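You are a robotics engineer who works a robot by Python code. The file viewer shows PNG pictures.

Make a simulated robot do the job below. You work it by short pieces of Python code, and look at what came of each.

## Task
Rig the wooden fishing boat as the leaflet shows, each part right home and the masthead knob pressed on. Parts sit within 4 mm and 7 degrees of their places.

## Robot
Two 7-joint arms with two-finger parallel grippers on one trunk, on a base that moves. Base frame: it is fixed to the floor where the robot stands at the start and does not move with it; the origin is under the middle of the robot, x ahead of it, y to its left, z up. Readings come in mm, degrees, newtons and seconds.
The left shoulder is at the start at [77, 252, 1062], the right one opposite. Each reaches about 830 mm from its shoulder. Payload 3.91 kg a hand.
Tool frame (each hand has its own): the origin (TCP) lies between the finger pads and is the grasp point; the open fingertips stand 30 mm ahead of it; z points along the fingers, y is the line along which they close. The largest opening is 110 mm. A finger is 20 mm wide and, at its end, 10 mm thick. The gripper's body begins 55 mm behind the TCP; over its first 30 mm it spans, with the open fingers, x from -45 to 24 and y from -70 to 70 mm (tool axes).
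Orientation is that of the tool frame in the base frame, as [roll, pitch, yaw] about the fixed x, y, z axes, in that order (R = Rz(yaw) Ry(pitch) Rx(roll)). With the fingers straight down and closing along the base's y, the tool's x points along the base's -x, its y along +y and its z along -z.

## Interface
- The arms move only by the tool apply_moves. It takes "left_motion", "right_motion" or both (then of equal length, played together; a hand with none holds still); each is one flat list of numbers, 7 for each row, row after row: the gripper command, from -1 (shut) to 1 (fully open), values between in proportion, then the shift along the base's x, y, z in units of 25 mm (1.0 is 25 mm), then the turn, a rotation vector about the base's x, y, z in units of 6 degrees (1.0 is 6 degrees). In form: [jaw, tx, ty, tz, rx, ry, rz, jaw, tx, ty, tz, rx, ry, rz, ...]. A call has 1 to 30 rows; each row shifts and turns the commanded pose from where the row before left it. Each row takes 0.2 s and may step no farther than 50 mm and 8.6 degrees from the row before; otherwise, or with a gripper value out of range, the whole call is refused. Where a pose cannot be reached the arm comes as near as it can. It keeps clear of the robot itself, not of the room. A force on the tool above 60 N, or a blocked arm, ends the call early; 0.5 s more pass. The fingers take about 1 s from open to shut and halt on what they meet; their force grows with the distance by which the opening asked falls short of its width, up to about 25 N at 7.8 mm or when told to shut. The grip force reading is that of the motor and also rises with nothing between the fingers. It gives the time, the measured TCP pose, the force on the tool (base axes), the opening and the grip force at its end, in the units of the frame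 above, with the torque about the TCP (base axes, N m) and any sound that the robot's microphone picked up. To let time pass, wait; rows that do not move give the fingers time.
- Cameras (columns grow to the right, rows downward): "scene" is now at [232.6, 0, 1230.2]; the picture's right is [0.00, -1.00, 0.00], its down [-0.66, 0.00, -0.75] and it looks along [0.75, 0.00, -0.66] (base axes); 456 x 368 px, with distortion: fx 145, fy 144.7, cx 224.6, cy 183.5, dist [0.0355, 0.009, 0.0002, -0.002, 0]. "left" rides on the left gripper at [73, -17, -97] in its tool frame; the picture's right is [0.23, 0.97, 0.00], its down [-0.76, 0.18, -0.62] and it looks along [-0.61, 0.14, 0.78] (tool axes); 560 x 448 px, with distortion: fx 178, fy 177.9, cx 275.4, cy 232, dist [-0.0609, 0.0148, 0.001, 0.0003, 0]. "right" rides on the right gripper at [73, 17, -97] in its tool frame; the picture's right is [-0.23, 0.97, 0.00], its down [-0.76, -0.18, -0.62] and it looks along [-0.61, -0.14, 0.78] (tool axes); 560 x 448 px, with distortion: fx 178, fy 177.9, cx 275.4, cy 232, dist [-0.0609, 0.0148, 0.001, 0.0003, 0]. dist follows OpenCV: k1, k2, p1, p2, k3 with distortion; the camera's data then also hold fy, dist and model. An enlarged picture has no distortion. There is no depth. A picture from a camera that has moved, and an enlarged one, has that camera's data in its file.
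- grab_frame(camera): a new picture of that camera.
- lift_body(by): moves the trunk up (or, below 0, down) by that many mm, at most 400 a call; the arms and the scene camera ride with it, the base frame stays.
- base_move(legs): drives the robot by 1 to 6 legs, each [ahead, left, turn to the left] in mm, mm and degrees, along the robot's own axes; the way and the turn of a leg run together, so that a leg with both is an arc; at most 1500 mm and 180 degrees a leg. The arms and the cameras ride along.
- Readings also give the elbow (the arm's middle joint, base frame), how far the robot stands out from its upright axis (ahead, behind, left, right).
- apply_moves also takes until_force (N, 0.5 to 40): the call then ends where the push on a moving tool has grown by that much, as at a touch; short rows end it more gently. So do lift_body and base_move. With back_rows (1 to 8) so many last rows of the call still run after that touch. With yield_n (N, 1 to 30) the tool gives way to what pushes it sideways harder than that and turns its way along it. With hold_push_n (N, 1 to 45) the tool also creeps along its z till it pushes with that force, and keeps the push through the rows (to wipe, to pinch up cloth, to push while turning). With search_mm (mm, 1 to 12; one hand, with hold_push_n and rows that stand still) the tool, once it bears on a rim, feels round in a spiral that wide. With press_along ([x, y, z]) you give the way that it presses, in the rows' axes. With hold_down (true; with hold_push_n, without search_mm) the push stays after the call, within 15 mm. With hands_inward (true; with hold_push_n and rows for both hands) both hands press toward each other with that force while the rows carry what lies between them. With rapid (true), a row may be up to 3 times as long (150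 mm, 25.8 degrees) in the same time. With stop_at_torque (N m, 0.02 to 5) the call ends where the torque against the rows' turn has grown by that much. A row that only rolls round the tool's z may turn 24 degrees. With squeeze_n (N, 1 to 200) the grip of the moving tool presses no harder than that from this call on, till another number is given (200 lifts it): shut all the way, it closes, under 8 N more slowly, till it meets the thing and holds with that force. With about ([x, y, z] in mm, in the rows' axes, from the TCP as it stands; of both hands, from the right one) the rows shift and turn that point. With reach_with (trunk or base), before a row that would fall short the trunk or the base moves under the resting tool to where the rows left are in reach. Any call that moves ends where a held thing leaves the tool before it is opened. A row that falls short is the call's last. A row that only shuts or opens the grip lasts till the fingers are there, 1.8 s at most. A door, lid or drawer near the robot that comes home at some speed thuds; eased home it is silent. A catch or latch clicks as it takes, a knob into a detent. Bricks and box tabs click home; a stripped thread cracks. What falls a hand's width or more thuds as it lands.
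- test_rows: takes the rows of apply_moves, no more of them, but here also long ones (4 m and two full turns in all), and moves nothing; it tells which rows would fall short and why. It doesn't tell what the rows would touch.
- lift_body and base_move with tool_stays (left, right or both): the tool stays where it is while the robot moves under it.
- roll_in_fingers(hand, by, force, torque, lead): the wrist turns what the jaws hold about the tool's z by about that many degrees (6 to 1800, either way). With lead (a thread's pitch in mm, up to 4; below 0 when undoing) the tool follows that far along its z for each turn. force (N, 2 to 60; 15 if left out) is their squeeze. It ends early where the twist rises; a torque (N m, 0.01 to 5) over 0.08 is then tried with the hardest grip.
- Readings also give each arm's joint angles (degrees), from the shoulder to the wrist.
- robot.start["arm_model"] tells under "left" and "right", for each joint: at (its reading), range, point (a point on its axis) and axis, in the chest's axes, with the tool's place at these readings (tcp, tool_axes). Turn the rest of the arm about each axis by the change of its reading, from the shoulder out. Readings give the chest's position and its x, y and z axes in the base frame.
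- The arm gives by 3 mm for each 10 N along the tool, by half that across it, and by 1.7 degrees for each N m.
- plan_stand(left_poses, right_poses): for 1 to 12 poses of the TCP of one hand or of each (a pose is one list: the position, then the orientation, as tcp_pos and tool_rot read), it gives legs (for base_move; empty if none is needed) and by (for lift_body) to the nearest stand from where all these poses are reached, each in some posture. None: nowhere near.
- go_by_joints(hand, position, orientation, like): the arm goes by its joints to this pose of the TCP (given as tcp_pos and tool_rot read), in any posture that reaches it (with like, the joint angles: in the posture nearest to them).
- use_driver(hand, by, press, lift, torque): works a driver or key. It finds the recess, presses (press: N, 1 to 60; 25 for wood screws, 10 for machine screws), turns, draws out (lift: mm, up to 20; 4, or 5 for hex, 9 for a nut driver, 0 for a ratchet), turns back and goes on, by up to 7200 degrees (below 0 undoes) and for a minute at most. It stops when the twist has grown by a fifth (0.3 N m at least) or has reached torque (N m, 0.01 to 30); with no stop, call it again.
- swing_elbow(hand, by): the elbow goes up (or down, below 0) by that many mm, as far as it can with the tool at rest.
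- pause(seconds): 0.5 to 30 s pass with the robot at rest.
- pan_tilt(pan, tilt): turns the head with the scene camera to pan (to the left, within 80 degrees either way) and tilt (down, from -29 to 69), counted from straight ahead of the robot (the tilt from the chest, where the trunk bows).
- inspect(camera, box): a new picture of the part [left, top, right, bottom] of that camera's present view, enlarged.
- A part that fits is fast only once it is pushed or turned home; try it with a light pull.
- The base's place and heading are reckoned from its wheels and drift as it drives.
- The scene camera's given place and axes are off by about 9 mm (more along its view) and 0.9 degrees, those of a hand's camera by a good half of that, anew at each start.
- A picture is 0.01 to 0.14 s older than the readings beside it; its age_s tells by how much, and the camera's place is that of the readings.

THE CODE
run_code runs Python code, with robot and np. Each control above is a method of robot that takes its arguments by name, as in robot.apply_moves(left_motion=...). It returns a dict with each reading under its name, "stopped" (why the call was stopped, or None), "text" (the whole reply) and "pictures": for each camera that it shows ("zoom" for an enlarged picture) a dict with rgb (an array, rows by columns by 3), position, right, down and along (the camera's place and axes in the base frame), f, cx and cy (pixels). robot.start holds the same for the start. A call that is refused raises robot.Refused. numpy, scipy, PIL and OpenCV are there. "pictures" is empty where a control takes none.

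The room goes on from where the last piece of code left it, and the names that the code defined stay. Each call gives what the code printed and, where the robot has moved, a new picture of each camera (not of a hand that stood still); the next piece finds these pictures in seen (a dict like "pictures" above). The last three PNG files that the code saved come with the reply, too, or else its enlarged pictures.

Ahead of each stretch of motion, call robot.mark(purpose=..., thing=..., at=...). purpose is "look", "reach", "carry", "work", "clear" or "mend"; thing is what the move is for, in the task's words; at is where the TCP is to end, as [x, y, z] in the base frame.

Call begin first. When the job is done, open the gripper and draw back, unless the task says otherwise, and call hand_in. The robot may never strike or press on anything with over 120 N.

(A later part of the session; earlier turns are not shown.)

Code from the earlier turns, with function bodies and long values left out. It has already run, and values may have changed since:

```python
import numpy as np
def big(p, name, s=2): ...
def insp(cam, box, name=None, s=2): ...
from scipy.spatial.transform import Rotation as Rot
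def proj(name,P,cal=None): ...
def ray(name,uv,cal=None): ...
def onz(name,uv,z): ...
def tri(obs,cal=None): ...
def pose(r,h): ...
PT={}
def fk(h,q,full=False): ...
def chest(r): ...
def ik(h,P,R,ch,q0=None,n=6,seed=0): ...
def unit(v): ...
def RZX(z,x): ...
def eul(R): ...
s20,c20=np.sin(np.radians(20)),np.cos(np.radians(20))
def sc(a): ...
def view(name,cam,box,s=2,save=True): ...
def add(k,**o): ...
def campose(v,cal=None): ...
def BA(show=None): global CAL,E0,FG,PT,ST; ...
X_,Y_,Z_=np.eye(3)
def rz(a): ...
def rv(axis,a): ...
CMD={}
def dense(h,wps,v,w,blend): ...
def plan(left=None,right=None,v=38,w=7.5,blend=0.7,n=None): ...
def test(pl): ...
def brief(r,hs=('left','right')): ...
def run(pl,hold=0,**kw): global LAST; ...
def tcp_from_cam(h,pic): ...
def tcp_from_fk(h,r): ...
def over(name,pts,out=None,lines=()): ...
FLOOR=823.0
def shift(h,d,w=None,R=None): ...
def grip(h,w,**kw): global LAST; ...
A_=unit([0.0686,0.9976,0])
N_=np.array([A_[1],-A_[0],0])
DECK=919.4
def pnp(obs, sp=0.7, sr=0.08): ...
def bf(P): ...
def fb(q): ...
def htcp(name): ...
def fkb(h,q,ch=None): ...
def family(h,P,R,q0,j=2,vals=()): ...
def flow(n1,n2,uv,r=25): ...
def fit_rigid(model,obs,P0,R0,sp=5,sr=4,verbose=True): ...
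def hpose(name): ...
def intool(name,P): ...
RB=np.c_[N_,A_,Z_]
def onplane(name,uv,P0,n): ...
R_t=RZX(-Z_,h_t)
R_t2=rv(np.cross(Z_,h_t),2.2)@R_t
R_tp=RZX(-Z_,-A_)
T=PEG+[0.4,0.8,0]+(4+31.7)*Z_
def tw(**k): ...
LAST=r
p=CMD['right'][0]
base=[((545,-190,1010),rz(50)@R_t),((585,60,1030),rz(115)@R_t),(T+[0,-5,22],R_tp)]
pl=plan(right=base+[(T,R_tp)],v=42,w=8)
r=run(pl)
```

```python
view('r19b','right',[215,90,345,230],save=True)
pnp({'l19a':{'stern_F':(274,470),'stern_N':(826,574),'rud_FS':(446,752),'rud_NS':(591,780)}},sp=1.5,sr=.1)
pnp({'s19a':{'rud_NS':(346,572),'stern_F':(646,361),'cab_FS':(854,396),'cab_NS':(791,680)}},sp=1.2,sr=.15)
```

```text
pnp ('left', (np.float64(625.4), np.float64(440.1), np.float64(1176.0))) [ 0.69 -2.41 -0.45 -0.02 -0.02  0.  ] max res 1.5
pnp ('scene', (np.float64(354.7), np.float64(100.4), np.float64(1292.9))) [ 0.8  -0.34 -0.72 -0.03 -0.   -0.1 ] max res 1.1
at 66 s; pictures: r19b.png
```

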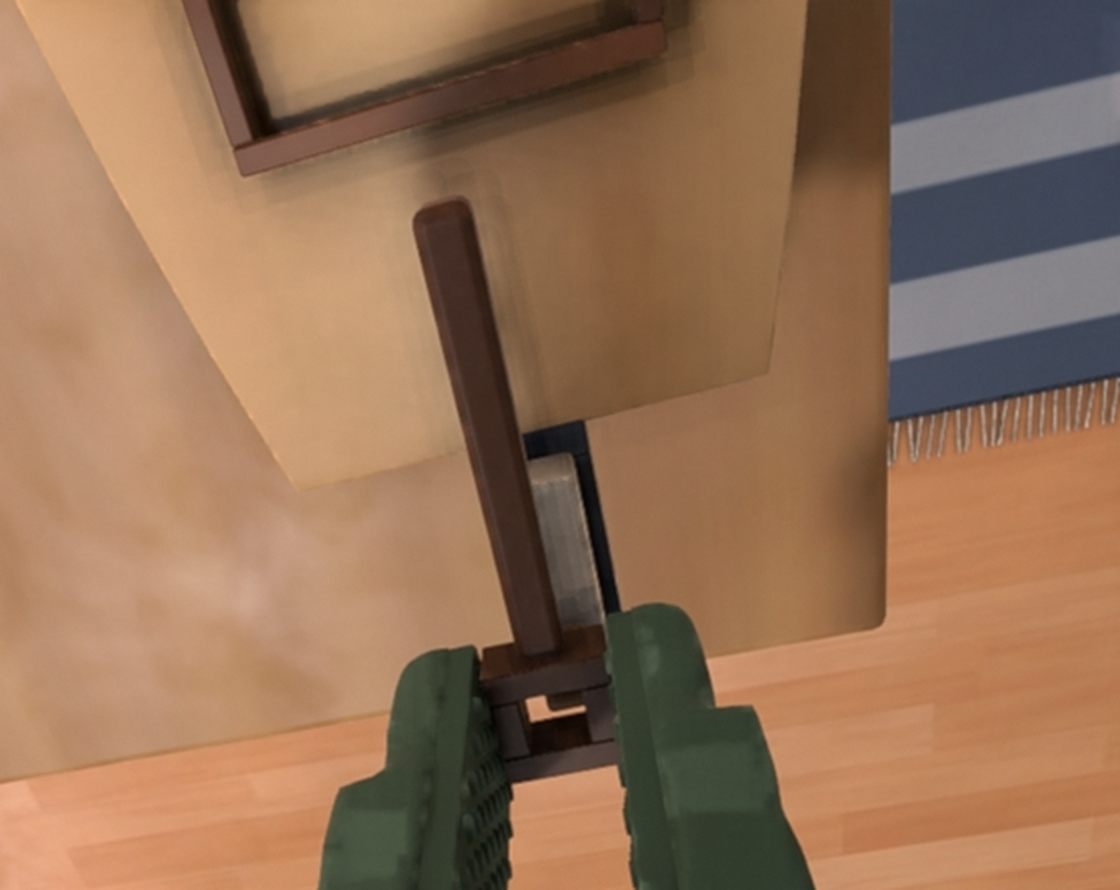

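```python
pnp({'r19b':{'stern_F':(300,490),'stern_N':(769,373),'cab_FS':(242,177),'cab_NS':(664,51)}},sp=1.5,sr=.1)
H=[]
for l,rr in [((533,417),(476,501)),((605,430),(610,476)),((594,483),(628,587)),((523,470),(500,611))]:
    a,e=tri({'l19a':l,'r19a':rr}); H.append(bf(a)); print(bf(a),e)
print('hole',np.mean(H,0))
print('peg aft far',[(bf(a),e) for a,e in [tri({'l19a':(520,577),'r19a':(538,524)})]])
print('peg aft edge',bf(onz('l19a',(520,577),DECK+24.6)),bf(onz('l19a',(584,588),DECK+24.6)),'base',bf(onz('l19a',(509,645),DECK+12)),bf(onz('l19a',(570,657),DECK+12)))
print('ring aft bottom',bf(onplane('l19a',(473,546),fb([0,np.mean(H,0)[1]+7.6,0]),A_)),bf(onplane('l19a',(616,575),fb([0,np.mean(H,0)[1]+7.6,0]),A_)))
print('handle',[ (bf(a),e) for a,e in [tri({'r19b':(442,212),'s19a':(755,398)}),tri({'r19b':(541,648),'s19a':(456,382)})]])
```

```text
pnp ('right', (np.float64(577.4), np.float64(183.5), np.float64(1077.2))) [ 2.3  -0.69  0.35 -0.   -0.03 -0.06] max res 1.6
[  5.24 184.2   39.42] [0.01 0.01]
[ -2.61 184.26  39.64] [0.29 0.29]
[ -2.22 191.81  39.79] [0.25 0.25]
[  5.47 191.78  39.67] [0.1 0.1]
hole [  1.47 188.01  39.63]
peg aft far [(array([  3.6 , 194.09,  25.44]), array([0.03, 0.03]))]
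peg aft edge [  3.61 193.4   24.6 ] [ -3.3  193.25  24.6 ] base [  3.34 192.96  12.  ] [ -3.52 193.06  12.  ]
ring aft bottom [  9.05 195.61  30.89] [ -6.1  195.61  30.61]
handle [(array([  0.08, 132.83,  38.99]), array([0.01, 0.01])), (array([  1.01, 178.17,  38.29]), array([0.15, 0.15]))]
at 66 s; pictures: none, as the robot has not moved
```

```python
d=-1.4*N_+2.1*A_; Rn=rz(1.0)@CMD['right'][1]
r=run(plan(right=[shift('right',d-1.5*Z_,R=Rn),shift('right',d-19.5*Z_,R=Rn)],v=2.5,blend=0),until_force=2.5)
view('s20a','scene',[155,196,201,236]); view('l20a','left',[232,170,287,230])
```

```text
t 69.4 stopped: stopped in row 11 (right hand): the force on the tool changed by as much as was asked; the commanded pose now lies on the row's line, as far along as the tool got chest [188.2, 99.6, 1134.1]
right [600.5 259.  961.1] err [0. 0. 0.] [0. 0. 0.] F [0.5, 1.2, 0.3] T [0.03, 0.02, -0.01] w 15.0 g 24.8 q [118.6, -14.4, -85.8, 66.4, 89.1, -93.9, -5.9]
  >> right joints allow a turn about the tool's z of: [180.0, -160.0]
  >> stopped in row 11 (right hand): the force on the tool changed by as much as was asked; the commanded pose now lies on the row's line, as far along as the tool got
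at 69 s; pictures: scene, right, s20a.png, l20a.png
```

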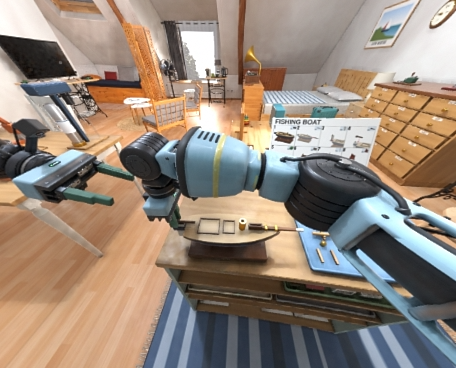

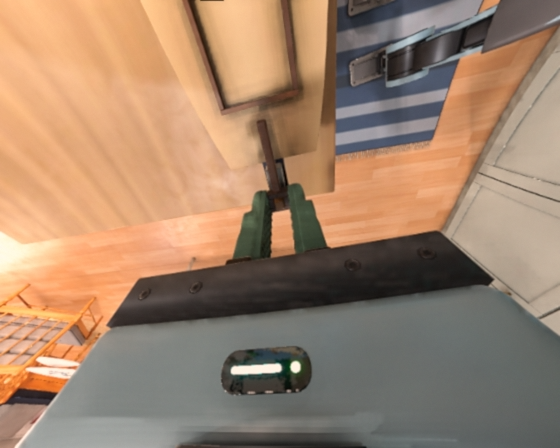

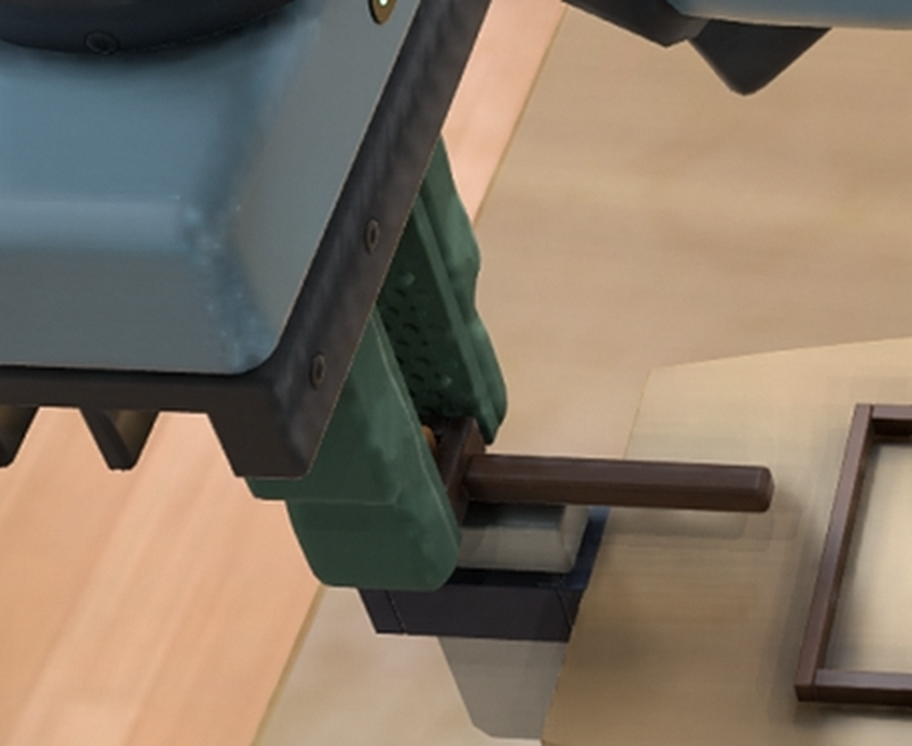

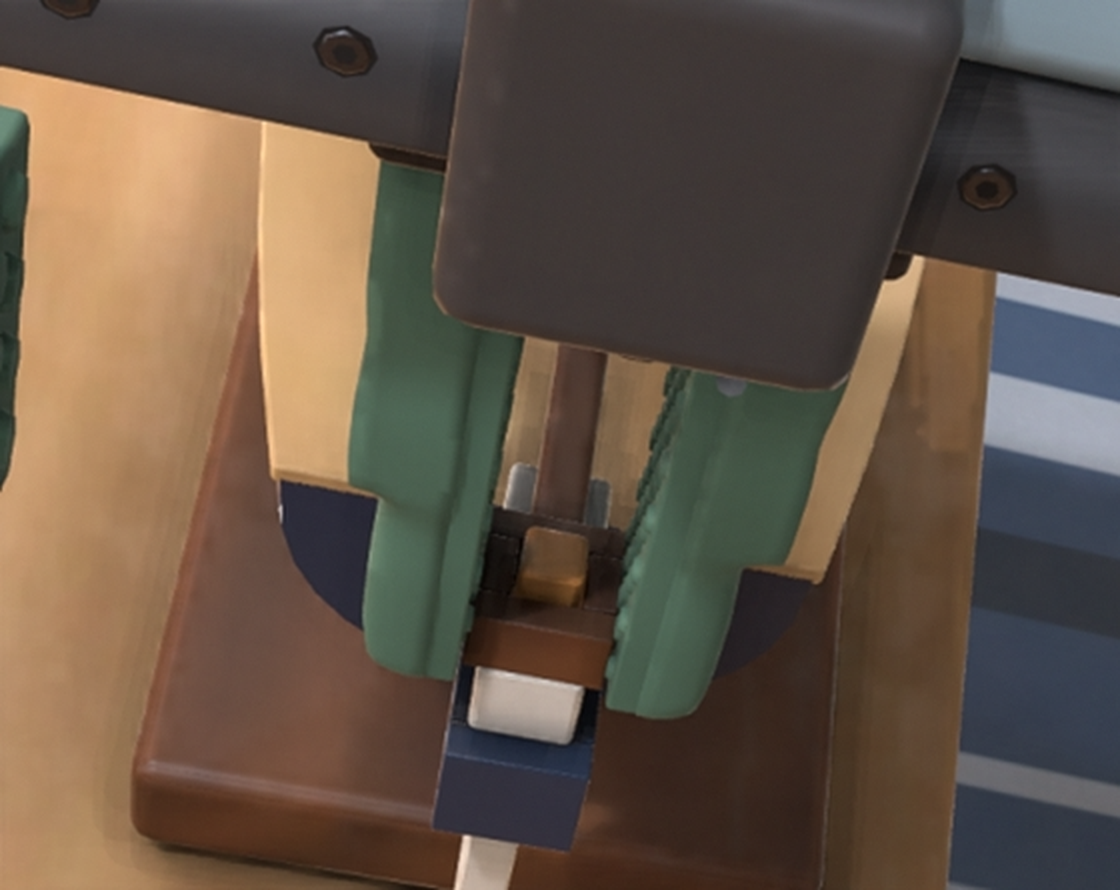

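```python
robot.mark(purpose='clear',thing='tiller',at=[600,255,1000])
grip('right',28)
HC=np.array([801.6,-462.5,832.0]); hx=unit([0.99,-0.125,0])
for tau in (15,20,25,30):
    s,c=sc(tau); R=RZX(s*hx-c*Z_,-hx); Tg=np.r_[HC[:2],FLOOR+6+10*s]-30*R[:,2]
    print(tau,Tg,ik('right',Tg,R,chest(LAST),q0=np.array([107,60,-70,61,81,-67,-1.]),n=1))
```

```text
t 70.0 stopped: None chest [188.3, 99.6, 1134.1]
right [600.5 259.  961. ] err [ 0.   0.  -0.1] [0. 0. 0.] F [0.7, 0.4, -0.1] T [0.02, 0.0, -0.02] w 28.3 g 0.1 q [118.6, -14.4, -85.8, 66.4, 89.1, -93.9, -5.9]
  >> right joints allow a turn about the tool's z of: [180.0, -160.0]
15 [ 793.9  -461.53  860.57] (np.float64(0.0009030430421103199), array([100.6 ,  46.82, -65.84,  39.23,  74.48, -73.03,  -2.55]))
20 [ 791.42 -461.21  860.61] (np.float64(0.0009284710117323436), array([ 97.02,  51.88, -64.51,  49.21,  73.92, -68.3 ,   2.23]))
25 [ 789.02 -460.91  860.42] (np.float64(0.00045845530830306014), array([ 93.62,  55.82, -63.23,  56.73,  72.86, -63.04,   6.03]))
30 [ 786.72 -460.62  859.98] (np.float64(0.0019008294159117236), array([ 89.58,  58.91, -60.79,  62.77,  70.73, -57.78,   9.31]))
at 70 s; pictures: scene, right
```

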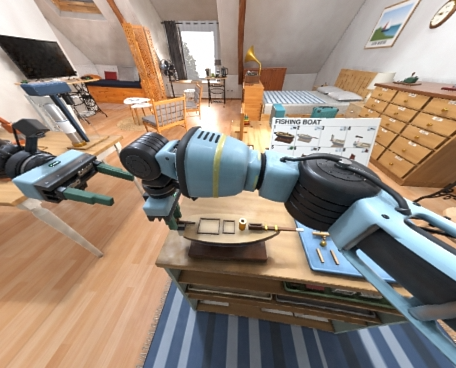

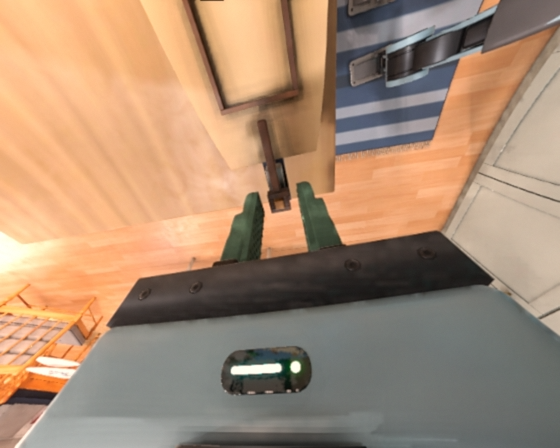

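```python
La=tri({'s1d':(541,214),'l1d':(430,729)})[0]; Lb=tri({'s1d':(531,133),'l1d':(394,820)})[0]; Lc=tri({'s1d':(366,122),'l1d':(629,875)})[0]; print(La,Lb,Lc)
R_h=RZX(s20*hx-c20*Z_,-hx); G_h=np.r_[HC[:2],FLOOR+6+10*s20]-30*R_h[:,2]; p=CMD['right'][0]
pl=plan(right=[(p+[0,0,40],None,32),((590,100,1040),rz(-15)@R_tp,45),((720,-380,1000),rz(5)@R_h,50),(G_h-45*R_h[:,2],R_h,50)],v=44,w=8); t_=test(pl)
if 'every row' in t_['text'] and min(La[0],Lb[0])>830:
    robot.mark(purpose='reach',thing='hatch',at=G_h.round(1).tolist())
    r=run(pl)
    view('r21a','right',[230,140,330,230]); view('s21a','scene',[350,178,396,214]); view('s21b','scene',[160,205,210,245]); print(htcp('r21a'))
```

```text
[ 841.4  -505.56  819.57] [ 862.71 -491.03  863.79] [ 868.7  -396.1   868.41]
{'right': 22} every row is in reach
t 74.8 stopped: None chest [188.2, 99.6, 1136.6]
right [ 776.5 -459.2  902.4] err [ 0.35  0.09 -0.5 ] [0.2  0.08 0.56] F [-1.3, 0.0, 0.0] T [-0.03, 0.04, 0.01] w 49.6 g 0.0 q [107.8, 58.4, -81.4, 58.1, 83.4, -67.7, 6.8]
  >> right joints allow a turn about the tool's z of: [160.0, -180.0]
[ 774.04 -460.71  904.58]
at 75 s; pictures: scene, right, r21a.png, s21a.png, s21b.png
```

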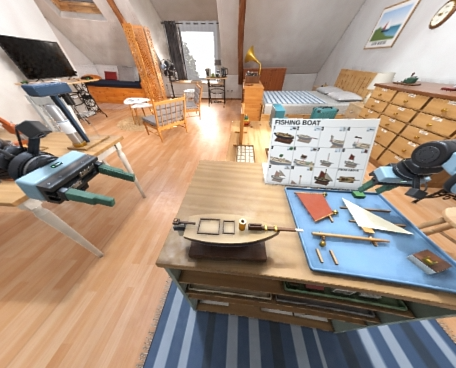

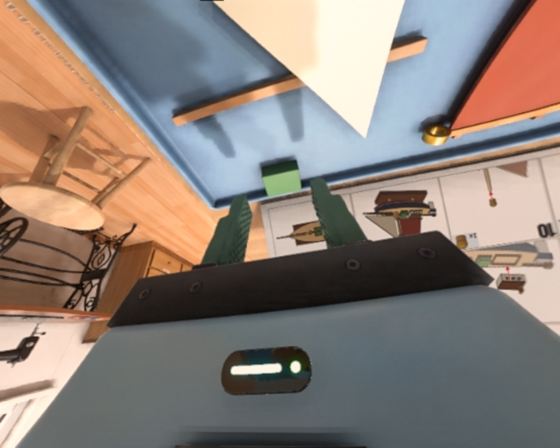

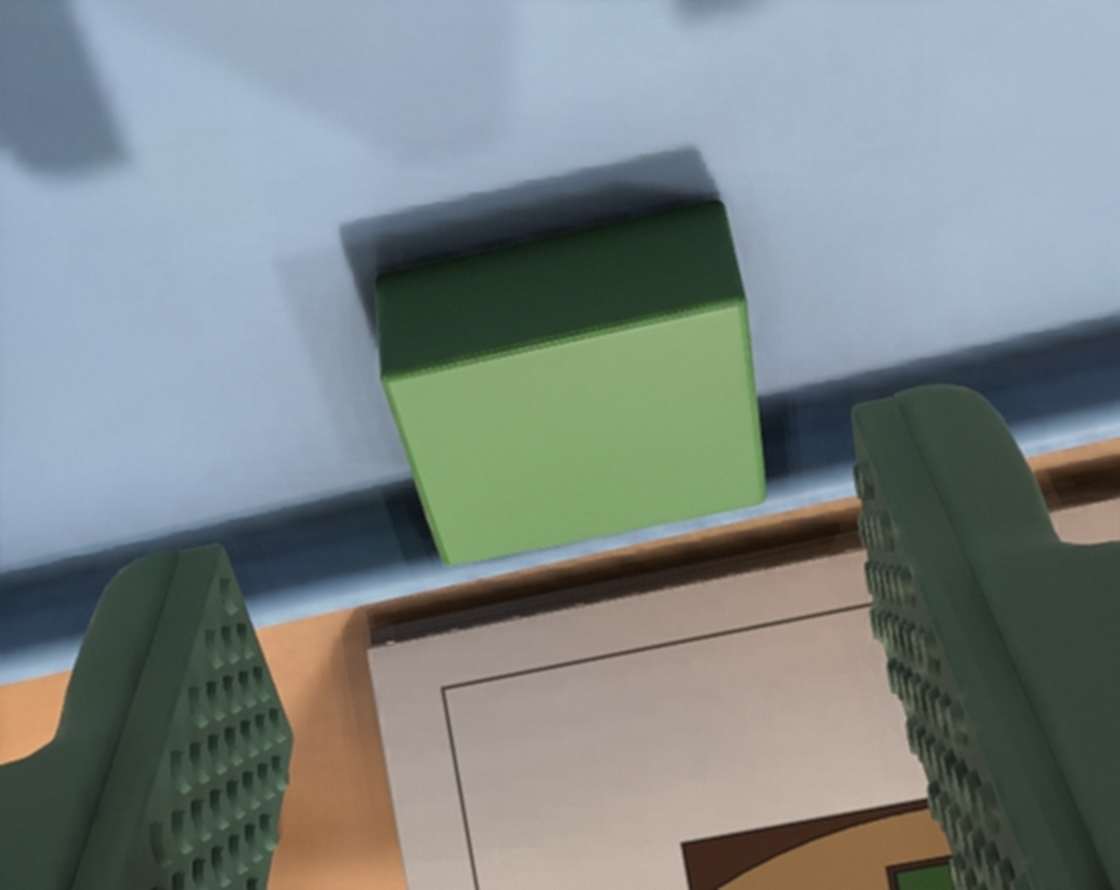

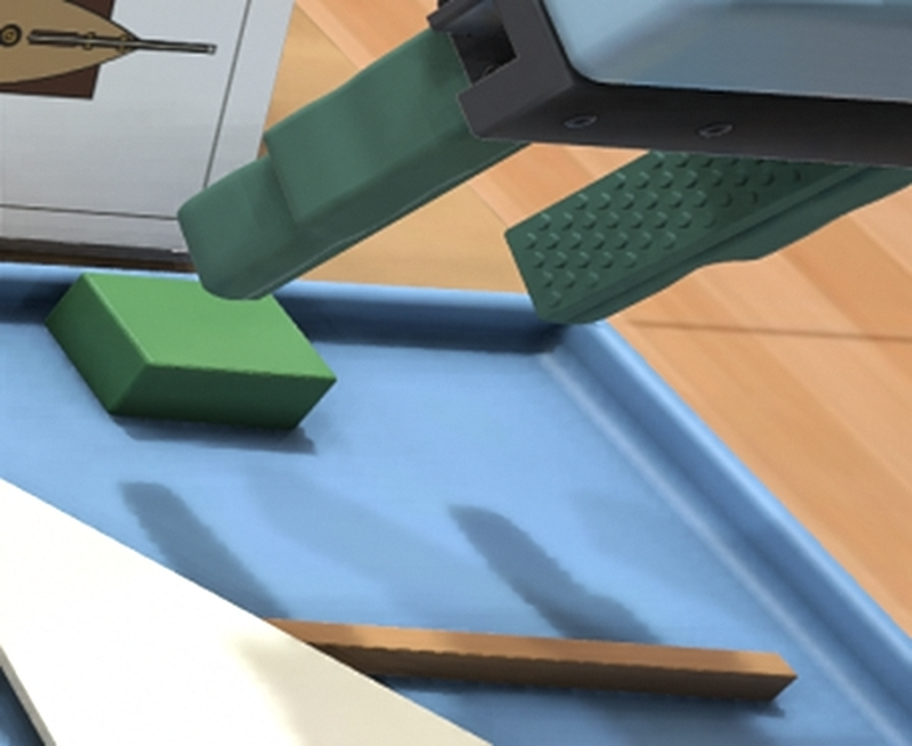

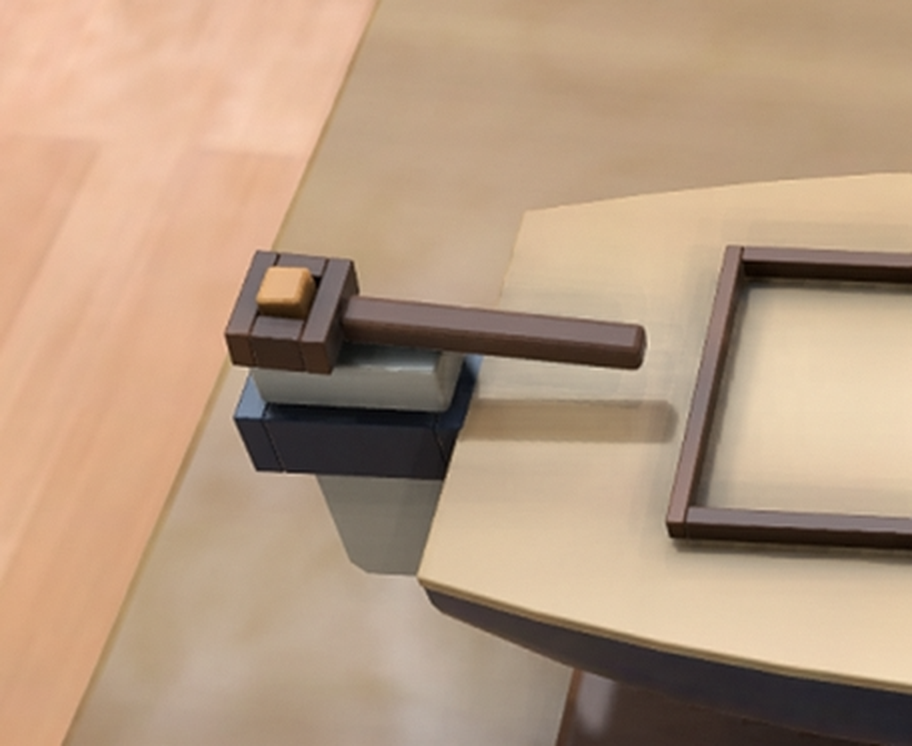

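```python
view('l21a','left',[232,165,287,230])
C={}
for k,rr,ss in [('NL',(745,300),(148,365)),('NR',(384,378),(337,378)),('FL',(766,501),(84,273)),('NLb',(722,199),(110,412)),('NRb',(376,278),(298,429))]:
    a,e=tri({'r21a':rr,'s21a':ss}); C[k]=a; print(k,a,e)
for k,uv,z in [('NL',(745,300),0),('NR',(384,378),0),('FL',(766,501),0),('FR',(446,567),0)]: print(k,onz('r21a',uv,840.0))
```

```text
NL [ 792.79 -442.63  839.09] [0.86 0.86]
NR [ 787.94 -477.9   839.4 ] [0.61 0.61]
FL [ 818.9  -446.27  840.  ] [0.82 0.82]
NLb [ 792.38 -442.61  824.93] [0.48 0.48]
NRb [ 787.19 -477.95  825.12] [0.72 0.72]
NL [ 793.15 -442.56  840.  ]
NR [ 788.23 -477.77  840.  ]
FL [ 820.08 -446.33  840.  ]
FR [ 815.39 -481.82  840.  ]
at 75 s; pictures: l21a.png
```

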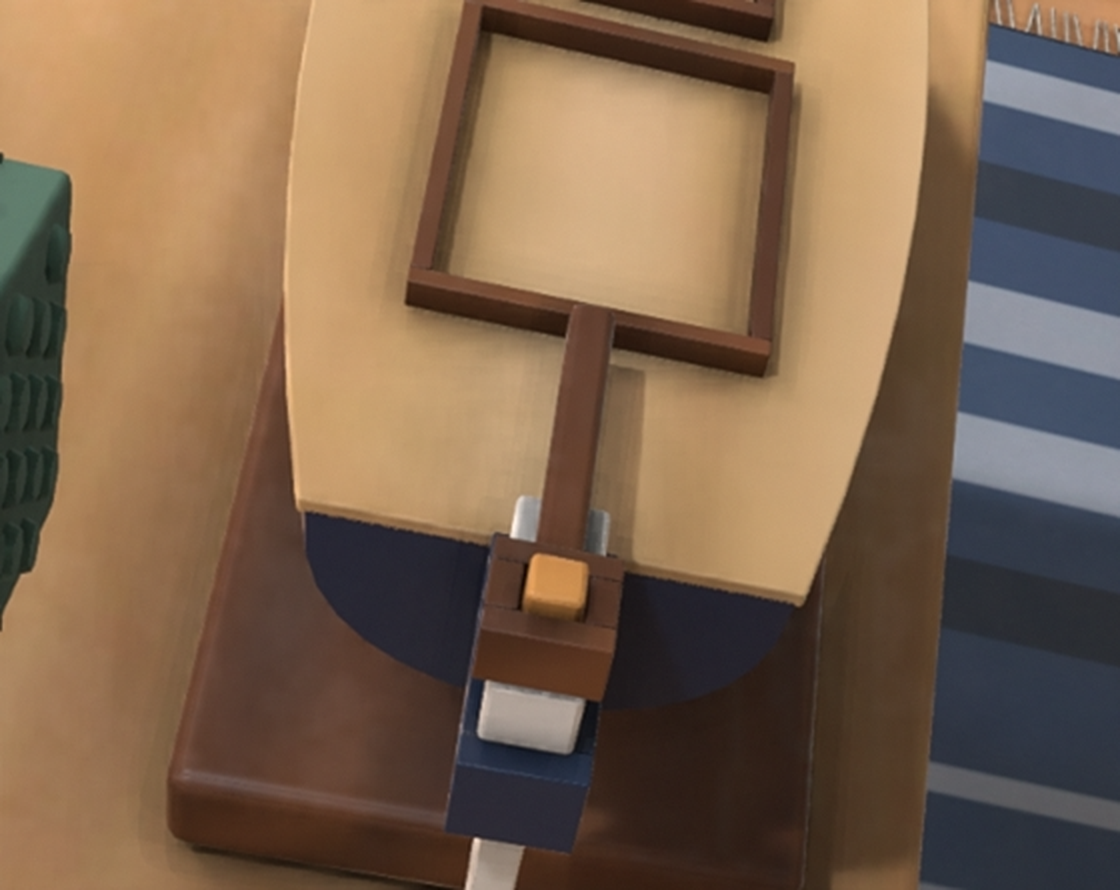

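```python
pnp({'l21a':{'stern_F':(297,499),'stern_N':(807,596),'rud_FS':(457,758),'rud_NS':(591,785),'cab_FS':(407,283),'cab_NS':(769,354),'cab_NB':(796,62)}},sp=1.5,sr=.1)
pnp({'s21b':{'rud_NS':(233,417),'stern_F':(525,212),'stern_N':(417,577),'cab_FS':(727,245),'cab_NS':(666,522)}},sp=1.2,sr=.15)
for nm,o in [('ring aft far',{'l21a':(478,627),'s21b':(257,251)}),('ring aft near',{'l21a':(613,654),'s21b':(224,332)}),('ring fwd far',{'l21a':(494,534),'s21b':(354,259)}),('ring fwd near',{'l21a':(624,560),'s21b':(325,343)}),('end',{'l21a':(593,309),'s21b':(636,335)})]:
    a,e=tri(o); print(nm,bf(a),e)
```

```text
pnp ('left', (np.float64(625.5), np.float64(440.0), np.float64(1175.9))) [ 0.94 -1.58 -0.24 -0.05 -0.02 -0.12] max res 2.3
pnp ('scene', (np.float64(352.2), np.float64(100.2), np.float64(1300.2))) [ 0.62 -0.4  -0.71 -0.03 -0.02 -0.09] max res 1.5
ring aft far [  8.14 197.17  22.28] [0.09 0.09]
ring aft near [ -7.45 197.46  22.62] [0.25 0.25]
ring fwd far [  8.22 181.82  21.06] [0.02 0.02]
ring fwd near [ -7.46 181.85  21.05] [0.19 0.19]
end [  0.44 135.58  15.33] [0.11 0.11]
at 75 s; pictures: none, as the robot has not moved
```

```python
R_h2=rz(-1.2)@R_h
r=run(plan(right=[shift('right',[19.0,0,-30],48,R_h2),shift('right',[19.5,0,-43.0],46,R_h2)],v=12))
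r=grip('right',0)
view('r22a','right',[230,150,330,240]); view('s22a','scene',[345,178,391,214]); print(htcp('r22a'))
```

```text
t 76.9 stopped: None chest [188.1, 99.5, 1136.6]
right [ 796.  -459.8  860.7] err [ 0.35 -0.51  0.8 ] [0.21 0.17 0.26] F [0.6, -0.9, -0.4] T [0.02, -0.02, 0.01] w 45.7 g 0.0 q [104.0, 52.0, -80.5, 47.3, 83.8, -63.6, 3.5]
  >> right joints allow a turn about the tool's z of: [160.0, -170.0]
t 77.5 stopped: None chest [188.1, 99.5, 1136.6]
right [ 796.1 -459.6  860.7] err [ 0.45 -0.31  0.8 ] [0.21 0.17 0.26] F [0.0, -0.2, -0.8] T [-0.03, -0.01, -0.01] w 34.9 g 25.0 q [104.0, 52.0, -80.5, 47.3, 83.7, -63.6, 3.5]
  >> right joints allow a turn about the tool's z of: [160.0, -170.0]
[ 794.45 -460.78  862.41]
at 78 s; pictures: scene, right, r22a.png, s22a.png
```

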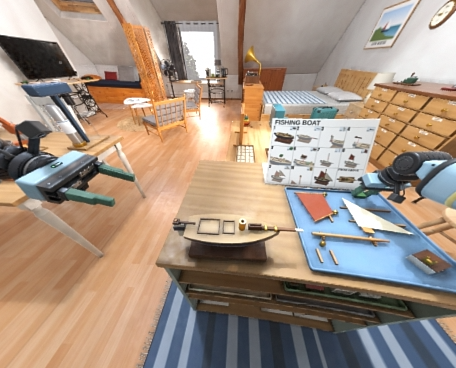

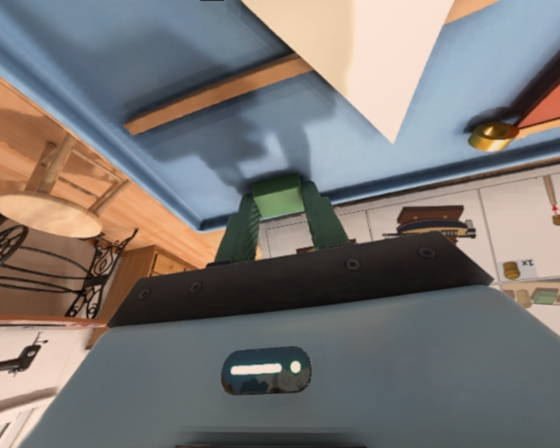

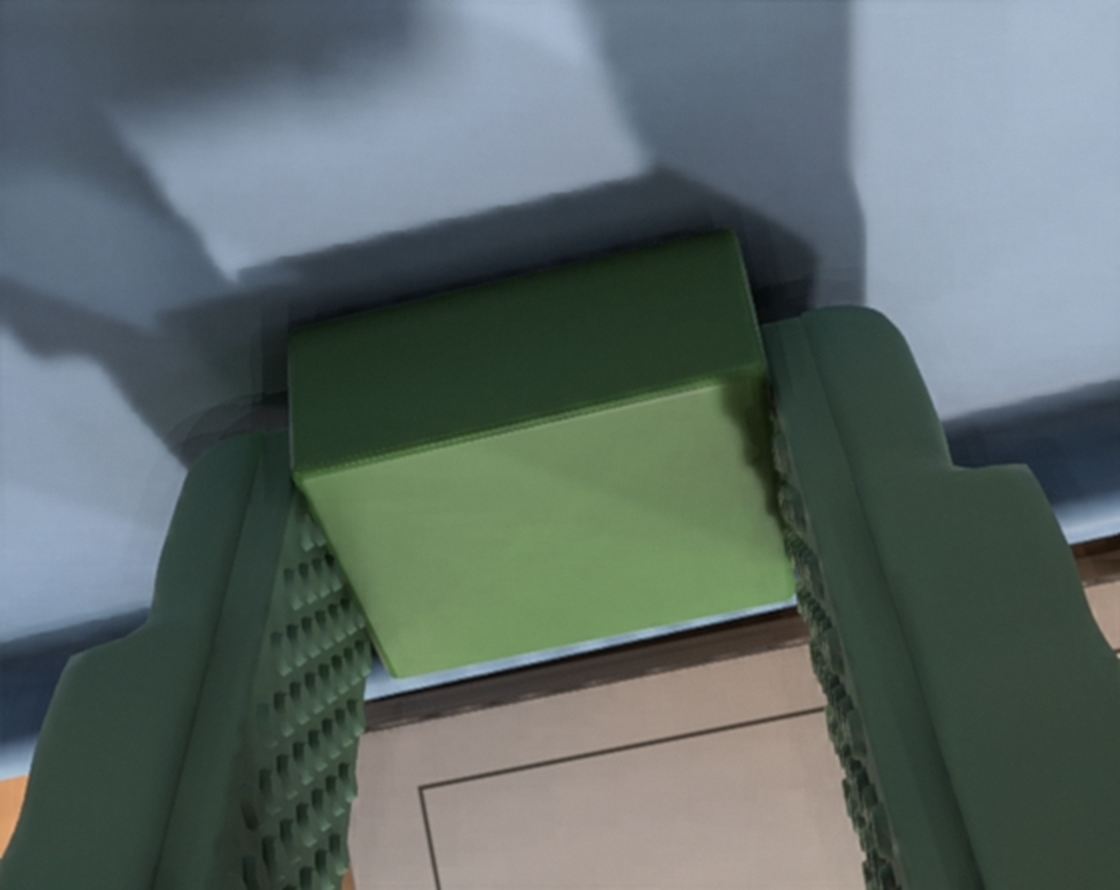

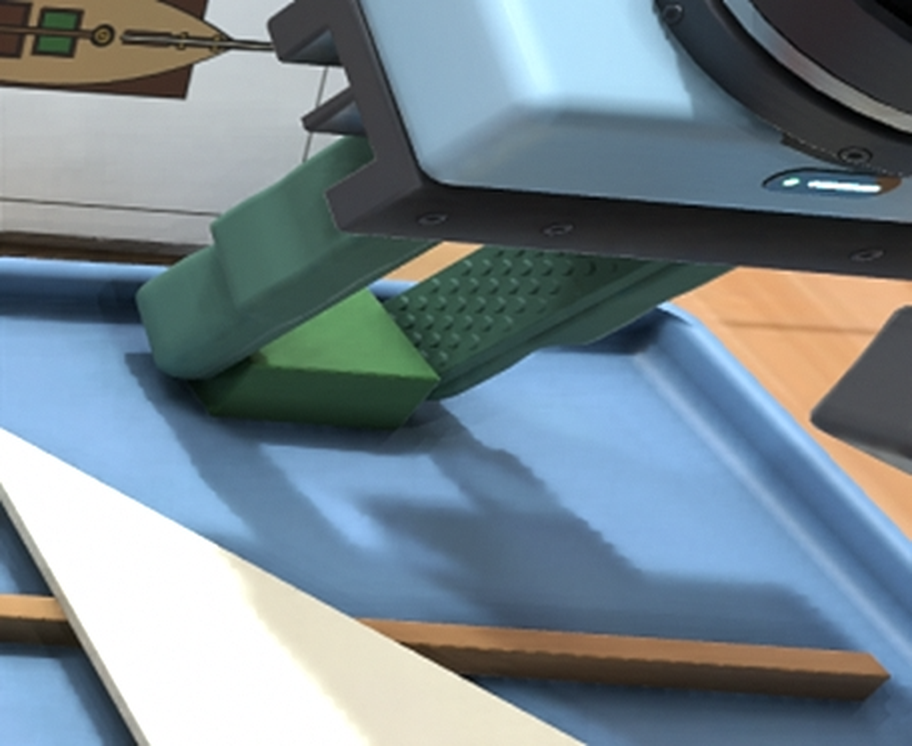

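```python
HF=np.mean([PT[k] for k in ('hatchF_NS','hatchF_NB','hatchF_FS','hatchF_FB')],0); print(bf(HF))
R_hp=RZX(s20*A_-c20*Z_,-A_); T=np.r_[HF[:2],DECK+9+38.3]-9.6*A_+[0.3,0.5,0]; p=CMD['right'][0]
pl=plan(right=[(p+[-15,0,55],None),((680,-280,1020),rz(40)@R_h2),(T+[0,-15,55],R_hp),(T,R_hp)],v=42,w=8); t_=test(pl)
if 'every row' in t_['text']:
    robot.mark(purpose='carry',thing='hatch',at=T.round(1).tolist())
    r=run(pl)
    view('r23a','right',[225,150,335,240]); view('s23a','scene',[202,205,252,245]); view('l23a','left',[240,130,295,180]); print(htcp('r23a'))
```

```text
[ 0.06 37.9   4.75]
{'right': 20} every row is in reach
t 81.9 stopped: None chest [188.2, 99.7, 1136.7]
right [590.1  95.3 967.9] err [-0.02  0.6   1.2 ] [-0.1   0.01  0.13] F [-1.0, 0.1, 0.5] T [-0.06, -0.02, 0.0] w 34.9 g 24.8 q [114.0, 25.7, -82.7, 108.9, 89.9, -76.6, -3.1]
  >> right joints allow a turn about the tool's z of: [170.0, -160.0]
[589.3   93.11 967.74]
at 82 s; pictures: scene, right, r23a.png, s23a.png, l23a.png
```

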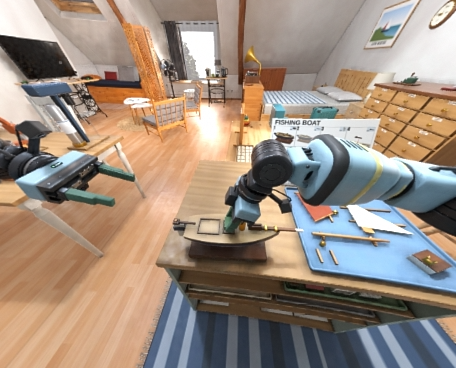

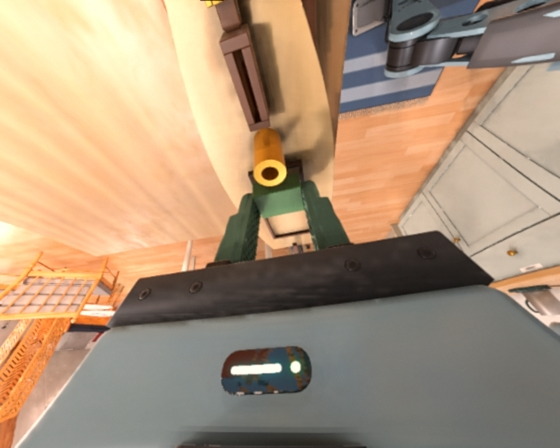

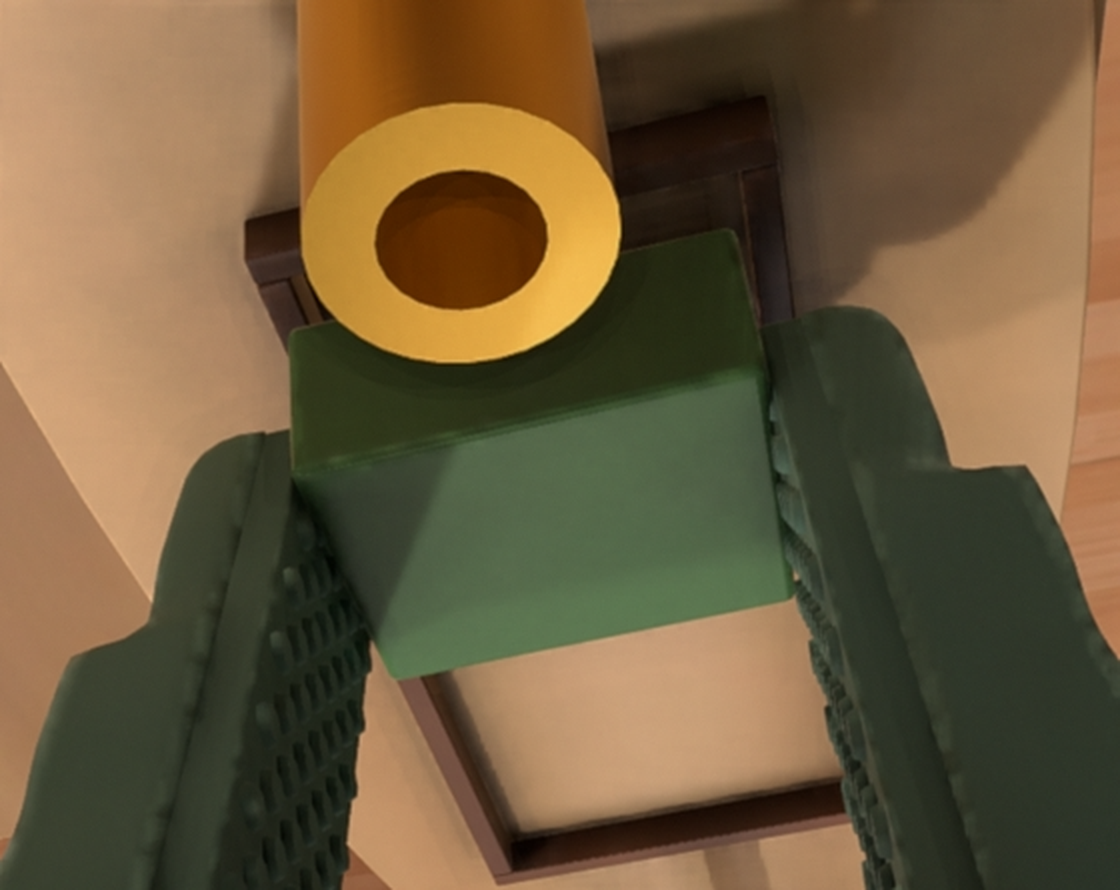

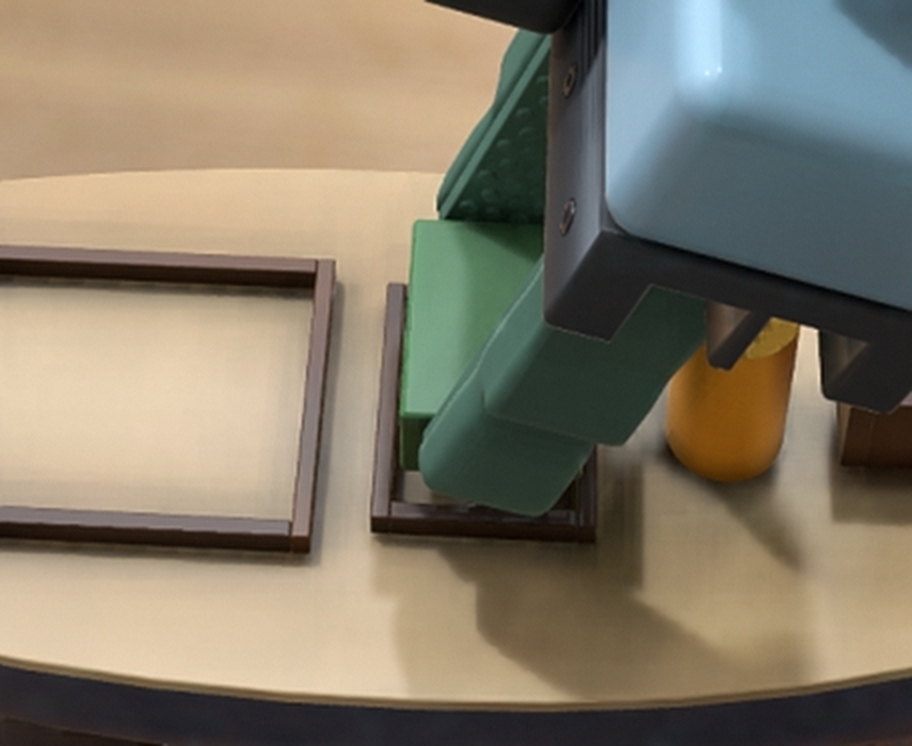

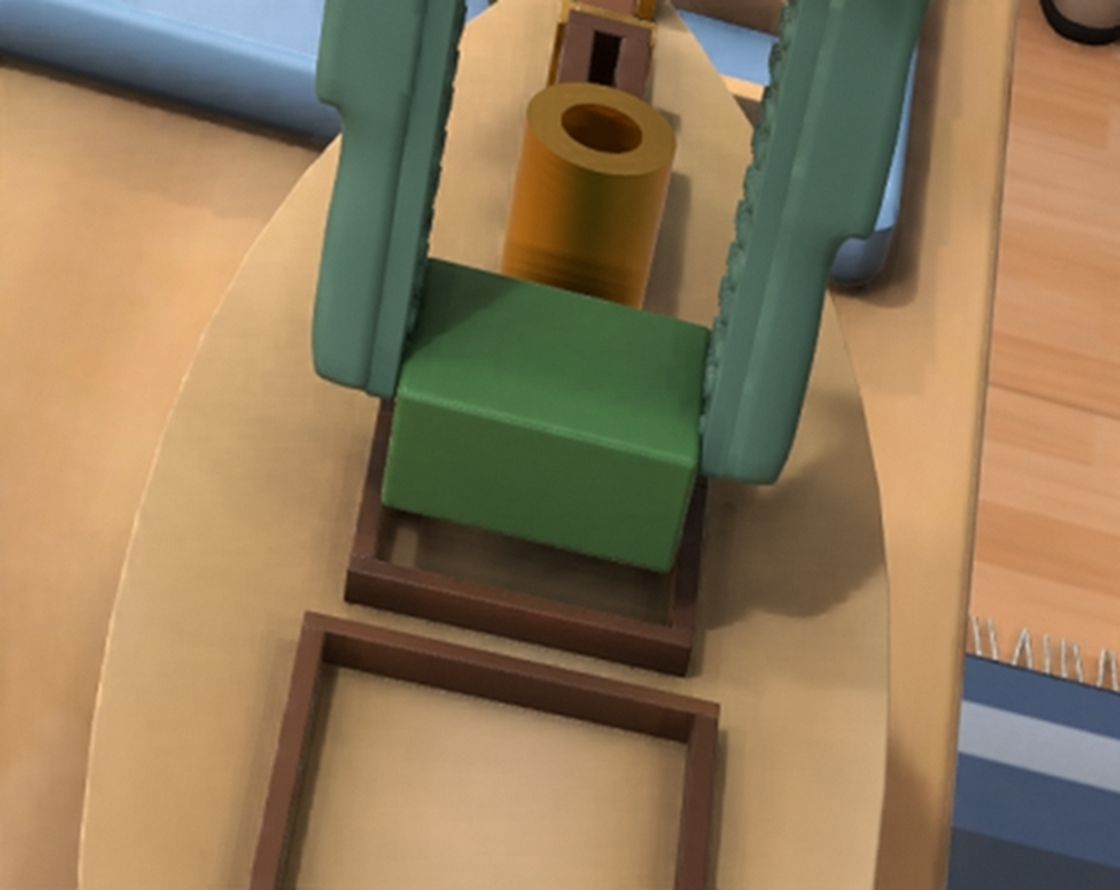

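```python
pnp({'r23a':{'hatchF_FB':(246,258),'hatchF_NB':(775,139),'mast_hole':(461,240),'cab_FS':(498,884)}},sp=1.5,sr=.1)
pnp({'l23a':{'hatchF_FS':(347,569),'hatchF_NS':(692,647),'cab_FB':(305,612),'cab_NB':(720,704),'mast_hole':(602,129)}},sp=1.5,sr=.1)
pnp({'s23a':{'hatchF_FS':(387,283),'hatchF_NS':(370,516),'hatchF_NB':(596,527),'cab_FB':(335,260),'cab_NB':(310,537)}},sp=1.2,sr=.15)
def boxm(hn,ha,h): return {a+z+s:(hn*(1 if s=='F' else -1),ha*(1 if a=='a' else -1),h if z=='t' else 0) for a in 'af' for z in 'tb' for s in 'FN'}
ob={'r23a':{'fbF':(290,331),'fbN':(735,229),'ftF':(294,477),'ftN':(765,366),'atF':(392,680),'atN':(795,598)},
'l23a':{'atF':(398,389),'atN':(697,460),'abF':(383,503),'abN':(670,574),'ftF':(428,257),'ftN':(711,328)},
's23a':{'atF':(413,220),'atN':(400,417),'abN':(401,469)}}
for k in ('ftF','ftN','atF','atN','abN'): a,e=tri({n:ob[n][k] for n in ob if k in ob[n]}); print(k,bf(a),e)
P,R=fit_rigid(boxm(17.9,13.6,15.6),ob,HF+4*Z_,RB); print('bottom',bf(P),'rot',np.degrees(Rot.from_matrix(RB.T@R).as_rotvec()),'frame',bf(HF))
print([bf(PT[k]) for k in ('hatchF_NS','hatchF_NB','hatchF_FS','hatchF_FB')])
```

```text
pnp ('right', (np.float64(565.6), np.float64(-7.2), np.float64(1034.1))) [ 0.74  0.44 -0.32 -0.02 -0.05 -0.04] max res 3.4
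pnp ('left', (np.float64(625.5), np.float64(440.1), np.float64(1176.0))) [-0.07 -1.13  0.07 -0.03 -0.01 -0.02] max res 1.9
pnp ('scene', (np.float64(352.2), np.float64(100.3), np.float64(1300.4))) [ 0.09 -0.5  -0.21 -0.05  0.01 -0.06] max res 0.8
ftF [18.33 23.41 26.68] [0.17 0.17]
ftN [-16.97  23.06  26.14] [0.03 0.03]
atF [18.51 50.58 26.55] [0.2  0.25 0.33]
atN [-17.02  50.41  26.4 ] [0.19 0.28 0.32]
abN [-16.88  50.71  11.16] [0.12 0.12]
fit [ 0.75 -0.92  2.19  0.5  -0.47  0.1 ] sd [0.09 0.15 0.1  0.46 0.28 0.25] res [-0.3 -0.1 -0.  -1.3 -0.9 -0.6  0.8  1.   0.3  1.3  1.5  1.  -0.3 -0.   0.8  1.1 -1.8  1.4  0.2  0.3 -2.2 -0.5  0.9  0.2  1.2 -1.7  0.8 -0.5  0.2  1.5]
bottom [ 0.86 37.03 10.94] rot [ 0.54 -0.44  0.1 ] frame [ 0.06 37.9   4.75]
[array([-21.25,  55.26,   4.72]), array([-21.1 ,  20.52,   4.68]), array([21.25, 55.23,  4.75]), array([21.33, 20.59,  4.84])]
at 82 s; pictures: none, as the robot has not moved
```

```python
d=-0.7*N_+0.9*A_
r=run(plan(right=[shift('right',d-2.5*Z_),shift('right',d-12*Z_)],v=2.2,blend=0),until_force=2.5)
view('s24a','scene',[202,205,252,245]); view('l24a','left',[240,130,295,180])
```

```text
t 83.6 stopped: stopped in row 6 (right hand): the force on the tool changed by as much as was asked; the commanded pose now lies on the row's line, as far along as the tool got chest [189.7, 99.6, 1133.3]
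right [589.4  96.5 961.3] err [0. 0. 0.] [0. 0. 0.] F [0.7, 0.6, 0.1] T [0.05, 0.02, -0.01] w 34.9 g 25.6 q [115.1, 25.8, -84.2, 109.2, 90.1, -75.3, -2.8]
  >> right joints allow a turn about the tool's z of: [170.0, -160.0]
  >> stopped in row 6 (right hand): the force on the tool changed by as much as was asked; the commanded pose now lies on the row's line, as far along as the tool got
at 84 s; pictures: scene, right, s24a.png, l24a.png
```

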